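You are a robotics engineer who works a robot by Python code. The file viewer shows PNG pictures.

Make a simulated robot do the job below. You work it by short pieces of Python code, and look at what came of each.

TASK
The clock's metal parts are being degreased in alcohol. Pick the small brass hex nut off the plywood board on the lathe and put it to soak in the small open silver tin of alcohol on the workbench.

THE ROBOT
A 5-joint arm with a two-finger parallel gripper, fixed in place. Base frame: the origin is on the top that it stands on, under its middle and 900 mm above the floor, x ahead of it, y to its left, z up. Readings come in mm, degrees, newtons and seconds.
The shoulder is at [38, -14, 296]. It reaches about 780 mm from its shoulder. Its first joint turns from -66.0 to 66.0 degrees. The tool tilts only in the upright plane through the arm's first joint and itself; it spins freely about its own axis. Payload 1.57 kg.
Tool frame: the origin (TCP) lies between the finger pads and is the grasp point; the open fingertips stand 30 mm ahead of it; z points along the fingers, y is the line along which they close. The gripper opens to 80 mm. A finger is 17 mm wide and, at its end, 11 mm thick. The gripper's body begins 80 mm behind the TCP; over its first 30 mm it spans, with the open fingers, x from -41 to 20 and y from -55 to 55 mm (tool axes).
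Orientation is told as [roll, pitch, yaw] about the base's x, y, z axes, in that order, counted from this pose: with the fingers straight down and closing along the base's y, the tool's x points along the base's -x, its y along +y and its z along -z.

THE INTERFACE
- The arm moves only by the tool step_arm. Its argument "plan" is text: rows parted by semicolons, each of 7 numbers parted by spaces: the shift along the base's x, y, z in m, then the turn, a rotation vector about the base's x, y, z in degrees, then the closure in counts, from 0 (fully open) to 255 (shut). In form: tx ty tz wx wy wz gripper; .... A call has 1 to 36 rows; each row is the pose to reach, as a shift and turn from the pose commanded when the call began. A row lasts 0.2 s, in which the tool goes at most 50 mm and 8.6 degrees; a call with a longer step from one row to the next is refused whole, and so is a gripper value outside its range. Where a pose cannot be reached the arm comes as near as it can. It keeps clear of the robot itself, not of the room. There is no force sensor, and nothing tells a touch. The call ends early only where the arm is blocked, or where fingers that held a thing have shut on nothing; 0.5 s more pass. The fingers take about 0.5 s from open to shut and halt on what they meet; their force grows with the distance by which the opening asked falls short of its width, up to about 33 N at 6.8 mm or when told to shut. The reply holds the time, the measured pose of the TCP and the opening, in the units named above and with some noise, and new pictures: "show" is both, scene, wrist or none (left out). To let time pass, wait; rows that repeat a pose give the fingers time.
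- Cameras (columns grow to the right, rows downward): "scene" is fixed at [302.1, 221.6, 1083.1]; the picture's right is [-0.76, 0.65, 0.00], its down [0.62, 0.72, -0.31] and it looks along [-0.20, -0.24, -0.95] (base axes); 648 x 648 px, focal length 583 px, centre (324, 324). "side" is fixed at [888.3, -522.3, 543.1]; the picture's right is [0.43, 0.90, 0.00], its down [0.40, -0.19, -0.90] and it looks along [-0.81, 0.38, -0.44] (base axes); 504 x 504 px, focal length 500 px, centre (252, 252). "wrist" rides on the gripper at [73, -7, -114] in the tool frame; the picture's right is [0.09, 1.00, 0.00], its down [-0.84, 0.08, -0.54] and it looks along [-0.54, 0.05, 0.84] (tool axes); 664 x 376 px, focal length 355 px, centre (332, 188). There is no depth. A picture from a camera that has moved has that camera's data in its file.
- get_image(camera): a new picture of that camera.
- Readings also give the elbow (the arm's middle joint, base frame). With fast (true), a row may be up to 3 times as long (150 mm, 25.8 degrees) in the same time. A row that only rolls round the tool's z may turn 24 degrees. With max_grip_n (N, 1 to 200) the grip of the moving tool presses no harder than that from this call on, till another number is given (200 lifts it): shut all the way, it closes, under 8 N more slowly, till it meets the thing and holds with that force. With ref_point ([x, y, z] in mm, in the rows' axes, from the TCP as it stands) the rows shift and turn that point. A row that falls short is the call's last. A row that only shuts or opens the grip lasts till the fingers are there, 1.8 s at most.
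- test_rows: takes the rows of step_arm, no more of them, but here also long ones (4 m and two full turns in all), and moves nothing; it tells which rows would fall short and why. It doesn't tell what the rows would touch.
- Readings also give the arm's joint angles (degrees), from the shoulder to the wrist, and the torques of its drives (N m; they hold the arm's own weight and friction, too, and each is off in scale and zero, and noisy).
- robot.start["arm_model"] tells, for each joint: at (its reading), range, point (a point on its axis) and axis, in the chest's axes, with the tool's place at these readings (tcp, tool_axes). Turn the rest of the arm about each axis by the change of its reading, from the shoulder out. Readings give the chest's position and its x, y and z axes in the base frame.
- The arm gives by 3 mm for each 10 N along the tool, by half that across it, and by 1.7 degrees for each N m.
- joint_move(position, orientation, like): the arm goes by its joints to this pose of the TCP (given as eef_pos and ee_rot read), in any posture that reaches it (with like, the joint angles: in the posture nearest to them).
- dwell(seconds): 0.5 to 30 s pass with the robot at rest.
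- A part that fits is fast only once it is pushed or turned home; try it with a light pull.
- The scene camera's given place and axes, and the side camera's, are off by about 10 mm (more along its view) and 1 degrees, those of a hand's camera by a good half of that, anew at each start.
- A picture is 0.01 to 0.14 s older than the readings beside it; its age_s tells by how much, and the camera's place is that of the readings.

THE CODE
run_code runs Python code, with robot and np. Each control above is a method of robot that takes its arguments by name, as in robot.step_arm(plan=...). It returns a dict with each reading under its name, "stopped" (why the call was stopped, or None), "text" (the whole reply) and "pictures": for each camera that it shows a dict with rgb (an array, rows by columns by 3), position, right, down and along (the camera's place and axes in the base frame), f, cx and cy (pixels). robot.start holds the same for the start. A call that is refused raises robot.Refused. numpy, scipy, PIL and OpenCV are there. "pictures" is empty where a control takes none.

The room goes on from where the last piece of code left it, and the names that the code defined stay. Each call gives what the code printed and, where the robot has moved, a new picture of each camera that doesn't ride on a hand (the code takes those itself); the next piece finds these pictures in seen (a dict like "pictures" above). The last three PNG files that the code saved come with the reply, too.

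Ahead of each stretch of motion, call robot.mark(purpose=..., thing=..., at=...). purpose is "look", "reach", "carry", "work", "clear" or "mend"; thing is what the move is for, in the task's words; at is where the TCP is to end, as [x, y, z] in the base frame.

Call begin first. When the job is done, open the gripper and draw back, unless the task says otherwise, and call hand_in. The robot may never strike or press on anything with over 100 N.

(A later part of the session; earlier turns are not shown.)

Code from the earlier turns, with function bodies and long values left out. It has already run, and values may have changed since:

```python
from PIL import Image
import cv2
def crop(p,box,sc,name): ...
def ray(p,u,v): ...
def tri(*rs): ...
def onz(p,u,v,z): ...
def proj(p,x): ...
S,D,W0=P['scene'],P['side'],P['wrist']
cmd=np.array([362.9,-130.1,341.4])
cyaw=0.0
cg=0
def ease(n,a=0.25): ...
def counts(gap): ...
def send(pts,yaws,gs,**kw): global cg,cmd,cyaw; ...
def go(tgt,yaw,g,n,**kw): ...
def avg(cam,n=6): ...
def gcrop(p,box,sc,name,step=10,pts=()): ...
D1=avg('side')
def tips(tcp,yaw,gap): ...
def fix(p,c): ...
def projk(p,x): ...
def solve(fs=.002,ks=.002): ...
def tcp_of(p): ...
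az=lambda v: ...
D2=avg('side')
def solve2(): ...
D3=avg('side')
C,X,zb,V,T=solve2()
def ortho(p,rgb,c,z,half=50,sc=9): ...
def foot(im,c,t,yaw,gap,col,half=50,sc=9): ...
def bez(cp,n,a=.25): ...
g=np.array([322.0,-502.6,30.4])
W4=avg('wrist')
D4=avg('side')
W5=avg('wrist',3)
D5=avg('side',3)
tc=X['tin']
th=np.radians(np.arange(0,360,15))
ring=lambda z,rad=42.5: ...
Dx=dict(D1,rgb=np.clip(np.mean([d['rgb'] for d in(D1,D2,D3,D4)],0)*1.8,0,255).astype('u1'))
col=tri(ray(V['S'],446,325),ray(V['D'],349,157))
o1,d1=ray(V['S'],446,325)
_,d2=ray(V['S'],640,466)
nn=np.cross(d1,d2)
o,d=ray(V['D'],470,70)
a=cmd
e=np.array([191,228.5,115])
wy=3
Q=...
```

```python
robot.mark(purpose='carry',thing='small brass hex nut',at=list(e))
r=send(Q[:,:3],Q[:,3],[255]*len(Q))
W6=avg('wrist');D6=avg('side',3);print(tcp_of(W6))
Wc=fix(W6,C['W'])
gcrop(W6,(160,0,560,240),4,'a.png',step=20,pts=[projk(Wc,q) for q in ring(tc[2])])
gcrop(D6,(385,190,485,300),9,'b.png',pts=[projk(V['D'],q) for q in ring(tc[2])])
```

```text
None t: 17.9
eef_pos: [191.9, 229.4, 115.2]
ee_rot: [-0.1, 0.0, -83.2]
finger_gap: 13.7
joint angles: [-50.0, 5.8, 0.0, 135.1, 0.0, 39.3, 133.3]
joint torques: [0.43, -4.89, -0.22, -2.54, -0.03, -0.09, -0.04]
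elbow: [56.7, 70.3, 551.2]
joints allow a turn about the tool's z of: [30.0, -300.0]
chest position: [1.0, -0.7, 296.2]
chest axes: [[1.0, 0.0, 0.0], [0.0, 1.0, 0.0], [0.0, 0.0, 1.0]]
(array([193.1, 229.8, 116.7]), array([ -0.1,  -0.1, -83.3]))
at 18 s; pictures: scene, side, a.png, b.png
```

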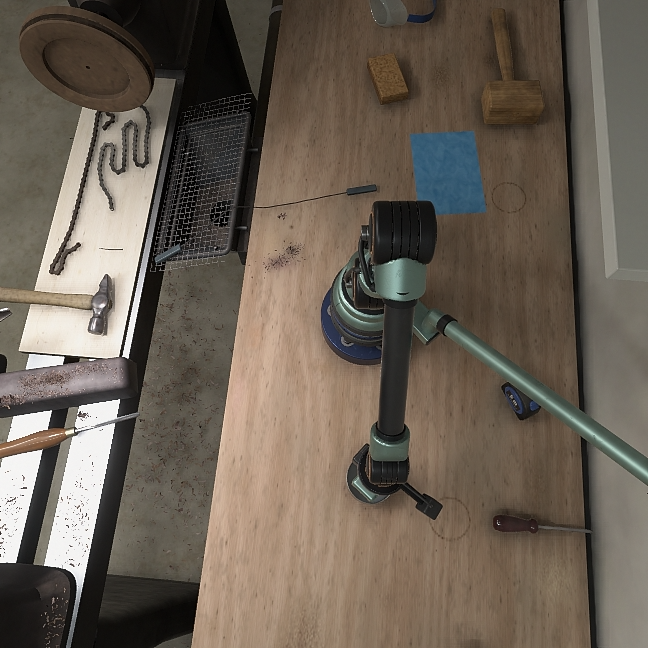

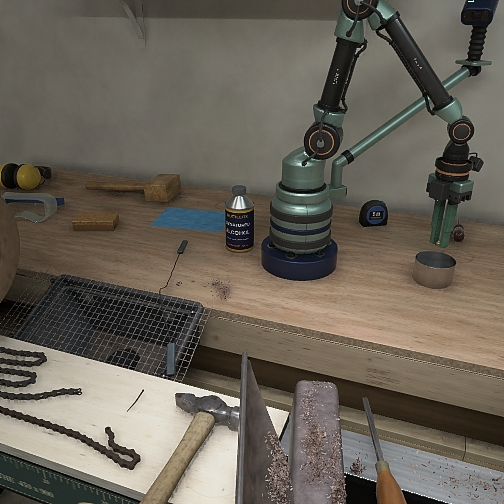

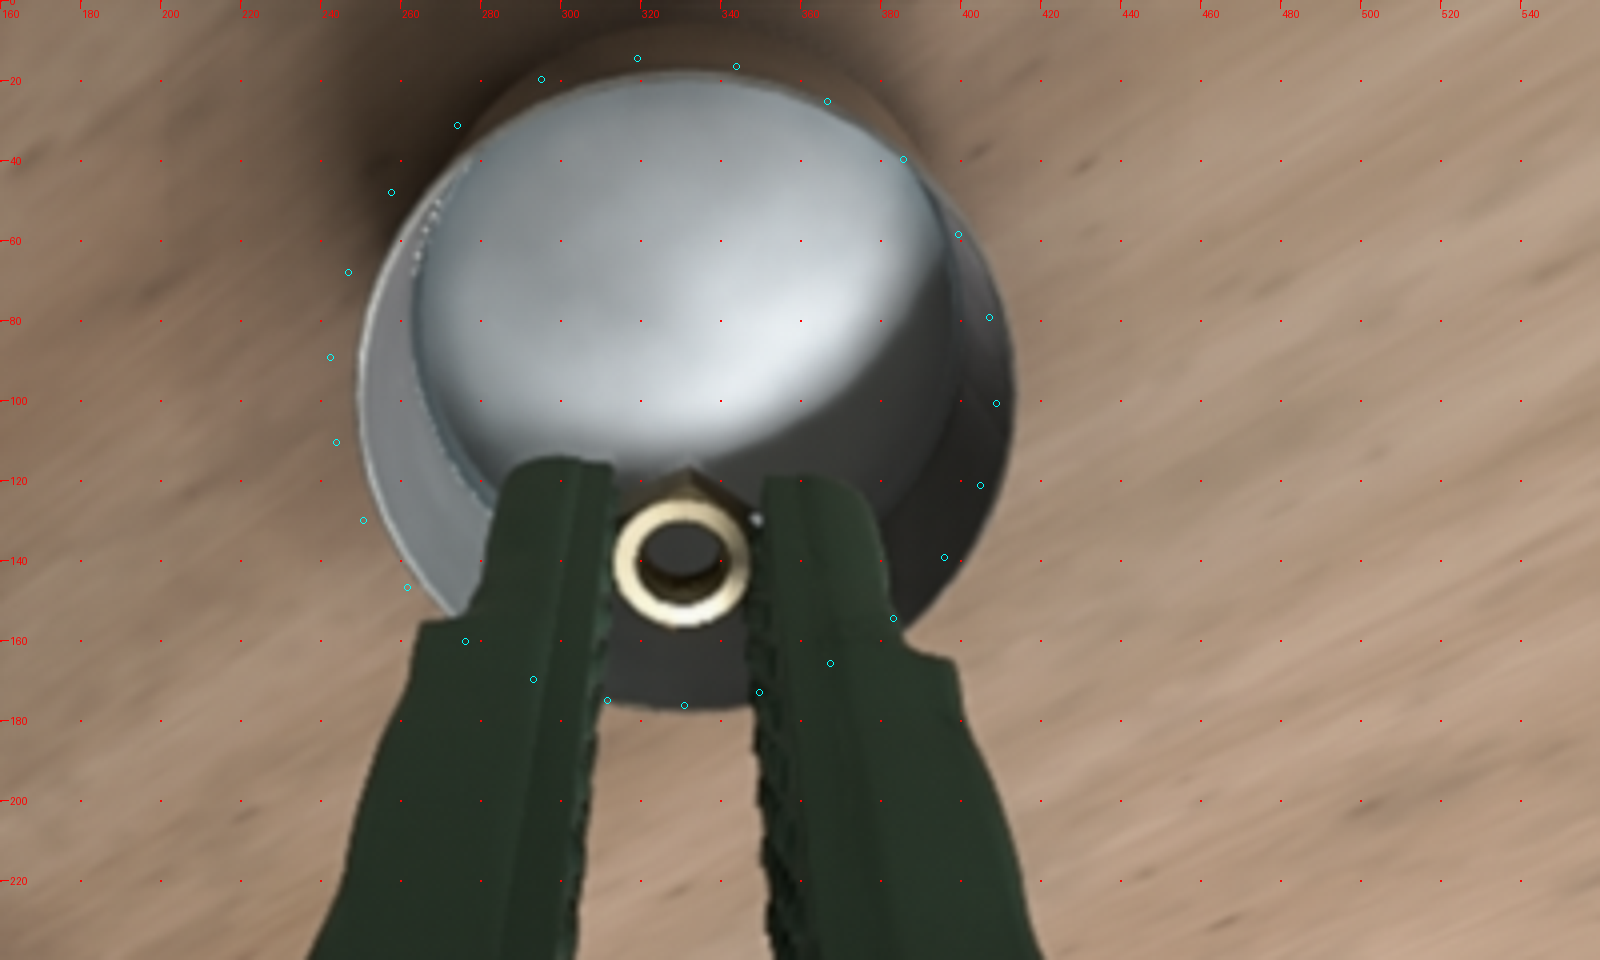

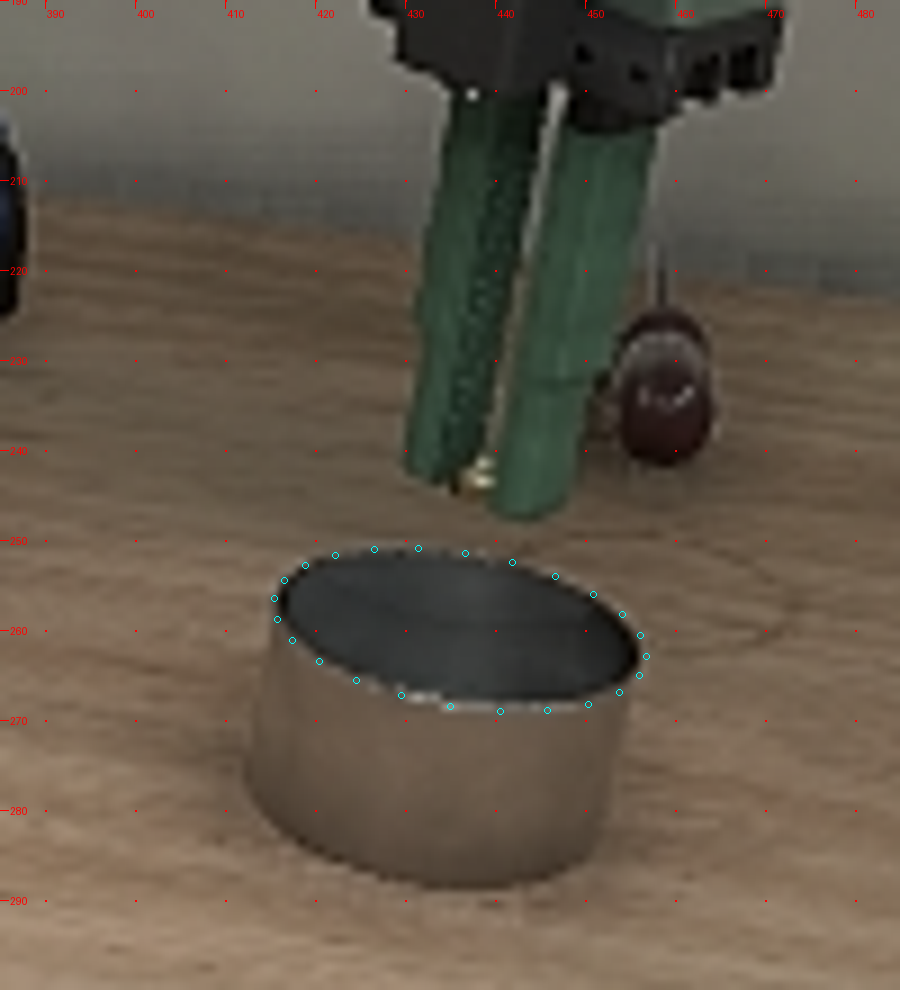

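```python
robot.mark(purpose='carry',thing='small brass hex nut',at=[192,227,37])
r=go([192,227,37],cyaw,255,8)
W7=avg('wrist',3);D7=avg('side',3);print(tcp_of(W7))
gcrop(W7,(130,0,560,300),3,'a.png',step=20)
gcrop(D7,(385,190,485,300),9,'b.png',pts=[projk(V['D'],q) for q in ring(tc[2])])
```

```text
None t: 19.8
eef_pos: [192.7, 226.3, 37.1]
ee_rot: [-0.1, 0.0, -83.1]
finger_gap: 13.7
joint angles: [-49.6, 23.0, 0.0, 135.0, 0.0, 22.2, 132.9]
joint torques: [0.25, -5.72, -0.21, -1.64, -0.01, -0.09, -0.03]
elbow: [104.8, 124.2, 523.9]
joints allow a turn about the tool's z of: [40.0, -300.0]
chest position: [1.0, -0.7, 296.2]
chest axes: [[1.0, 0.0, 0.0], [0.0, 1.0, 0.0], [0.0, 0.0, 1.0]]
(array([191.7, 226.1,  36.6]), array([ -0.1,  -0.1, -83.2]))
at 20 s; pictures: scene, side, a.png, b.png
```

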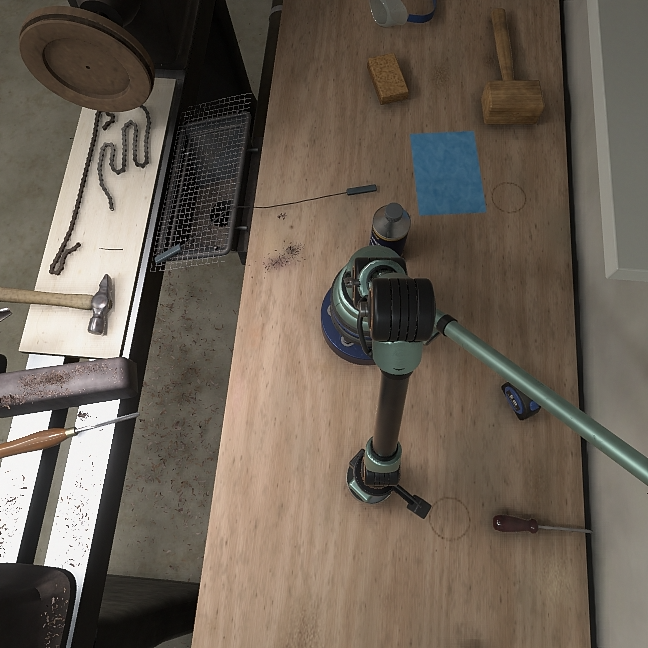

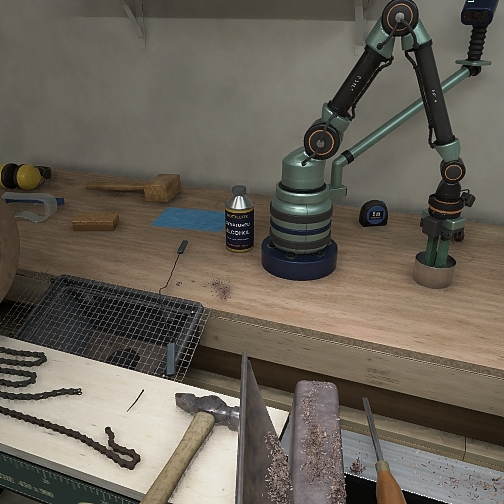

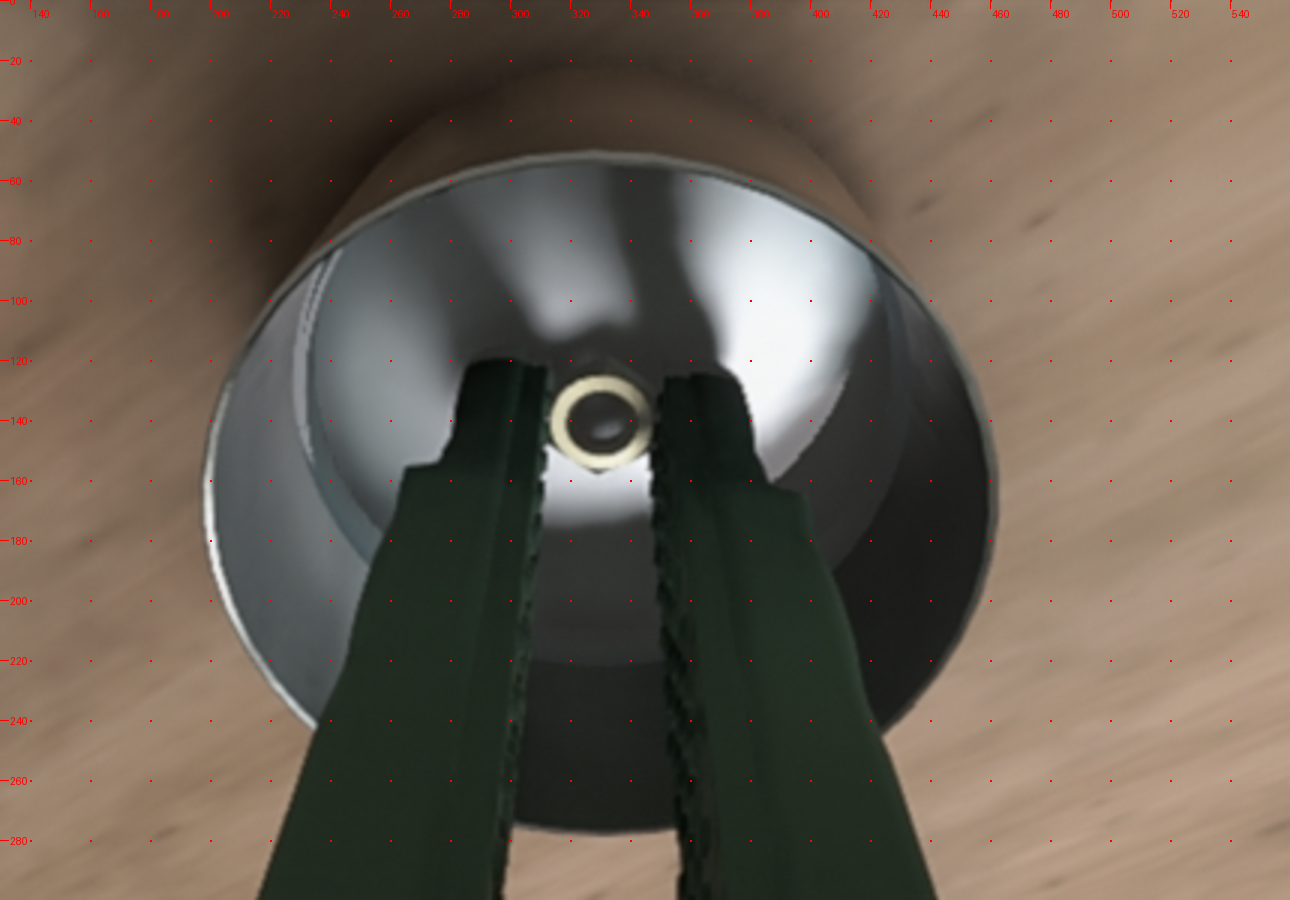

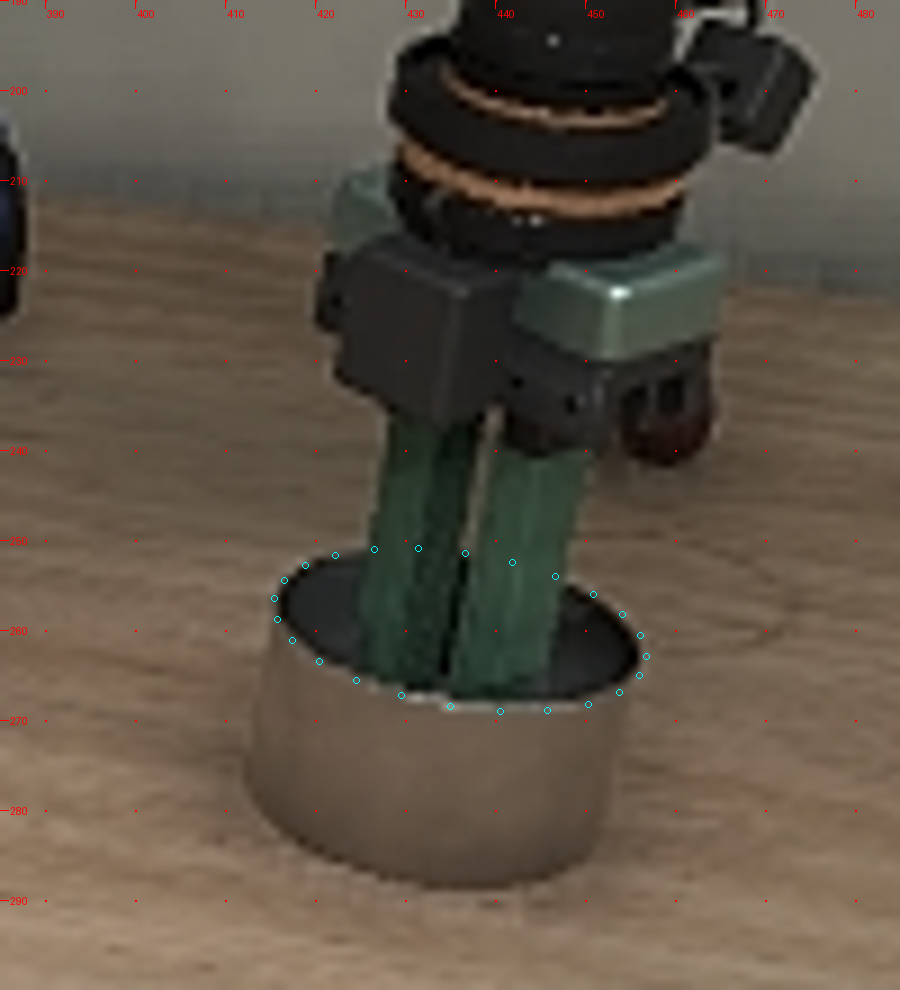

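```python
robot.mark(purpose='clear',thing='small brass hex nut',at=[192,227,170])
g1=counts(25)
zs=37+133*ease(11)
ps=[cmd.copy()]+[[192,227,z] for z in zs]
gs=[g1]+[g1*(1-np.clip((z-110)/58,0,1)) for z in zs]
r=send(ps,[cyaw]*len(ps),gs)
W8=avg('wrist');D8=avg('side');S8=avg('scene')
gcrop(W8,(230,0,430,160),6,'a.png',step=20)
Image.fromarray(np.hstack([np.clip(np.abs(S8['rgb'].astype(int)-S['rgb'])*3,0,255).astype('u1'),cv2.resize(np.clip(np.abs(D8['rgb'].astype(int)-D['rgb'])*3,0,255).astype('u1'),(648,648))])).save('b.png')
```

```text
None t: 23.0
eef_pos: [191.9, 226.9, 171.3]
ee_rot: [0.1, 0.1, -83.3]
finger_gap: 79.0
joint angles: [-49.8, -4.3, 0.0, 132.7, 0.0, 51.4, 133.1]
joint torques: [-0.08, -3.84, -0.31, -3.38, -0.03, -0.02, 0.0]
elbow: [28.1, 31.6, 554.3]
joints allow a turn about the tool's z of: [40.0, -300.0]
chest position: [1.0, -0.7, 296.2]
chest axes: [[1.0, 0.0, 0.0], [0.0, 1.0, 0.0], [0.0, 0.0, 1.0]]
at 23 s; pictures: scene, side, a.png, b.png
```

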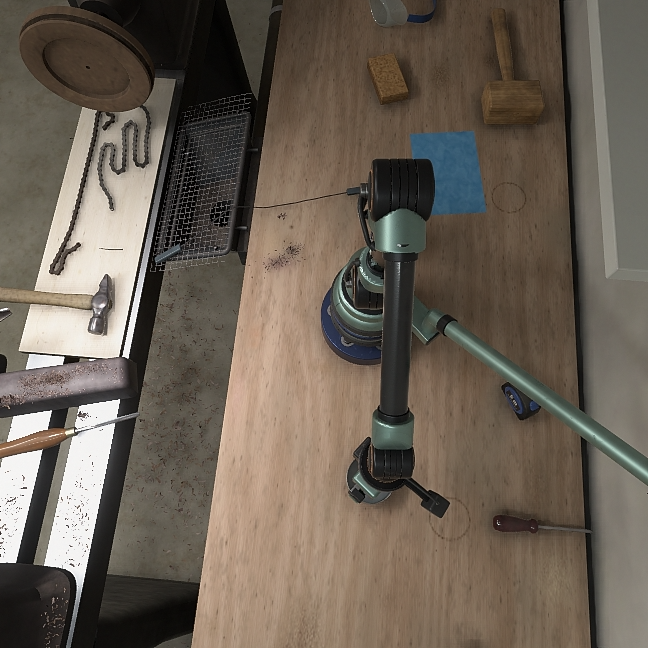

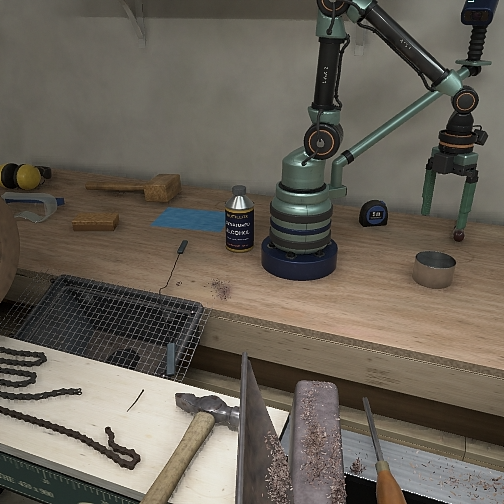

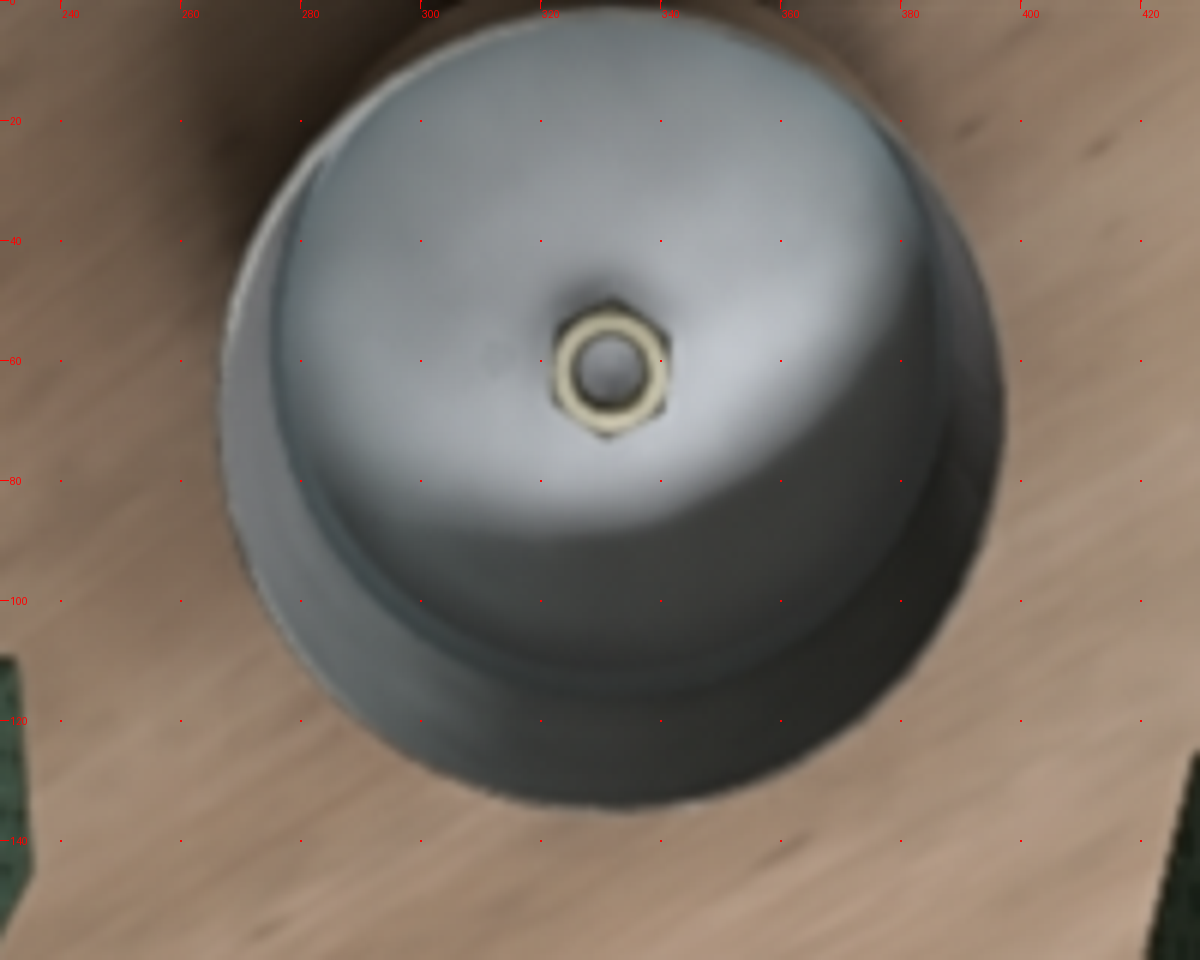

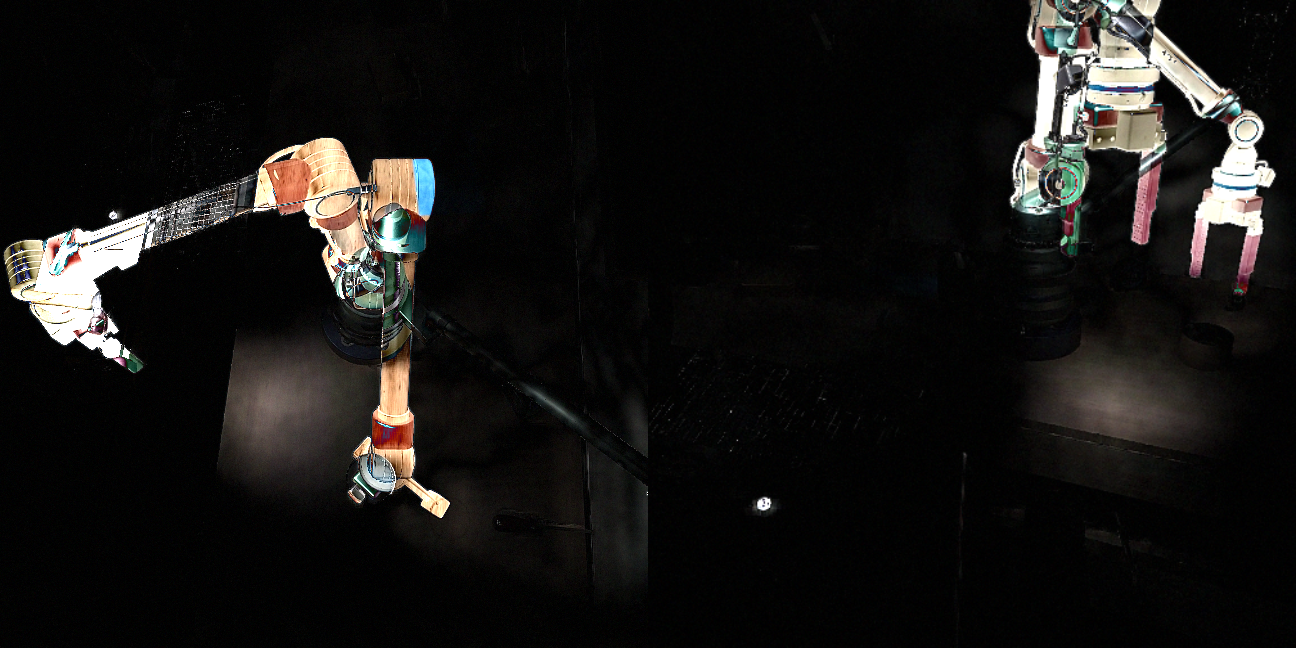

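Request:
hand_in()

```text
Handed in.
```

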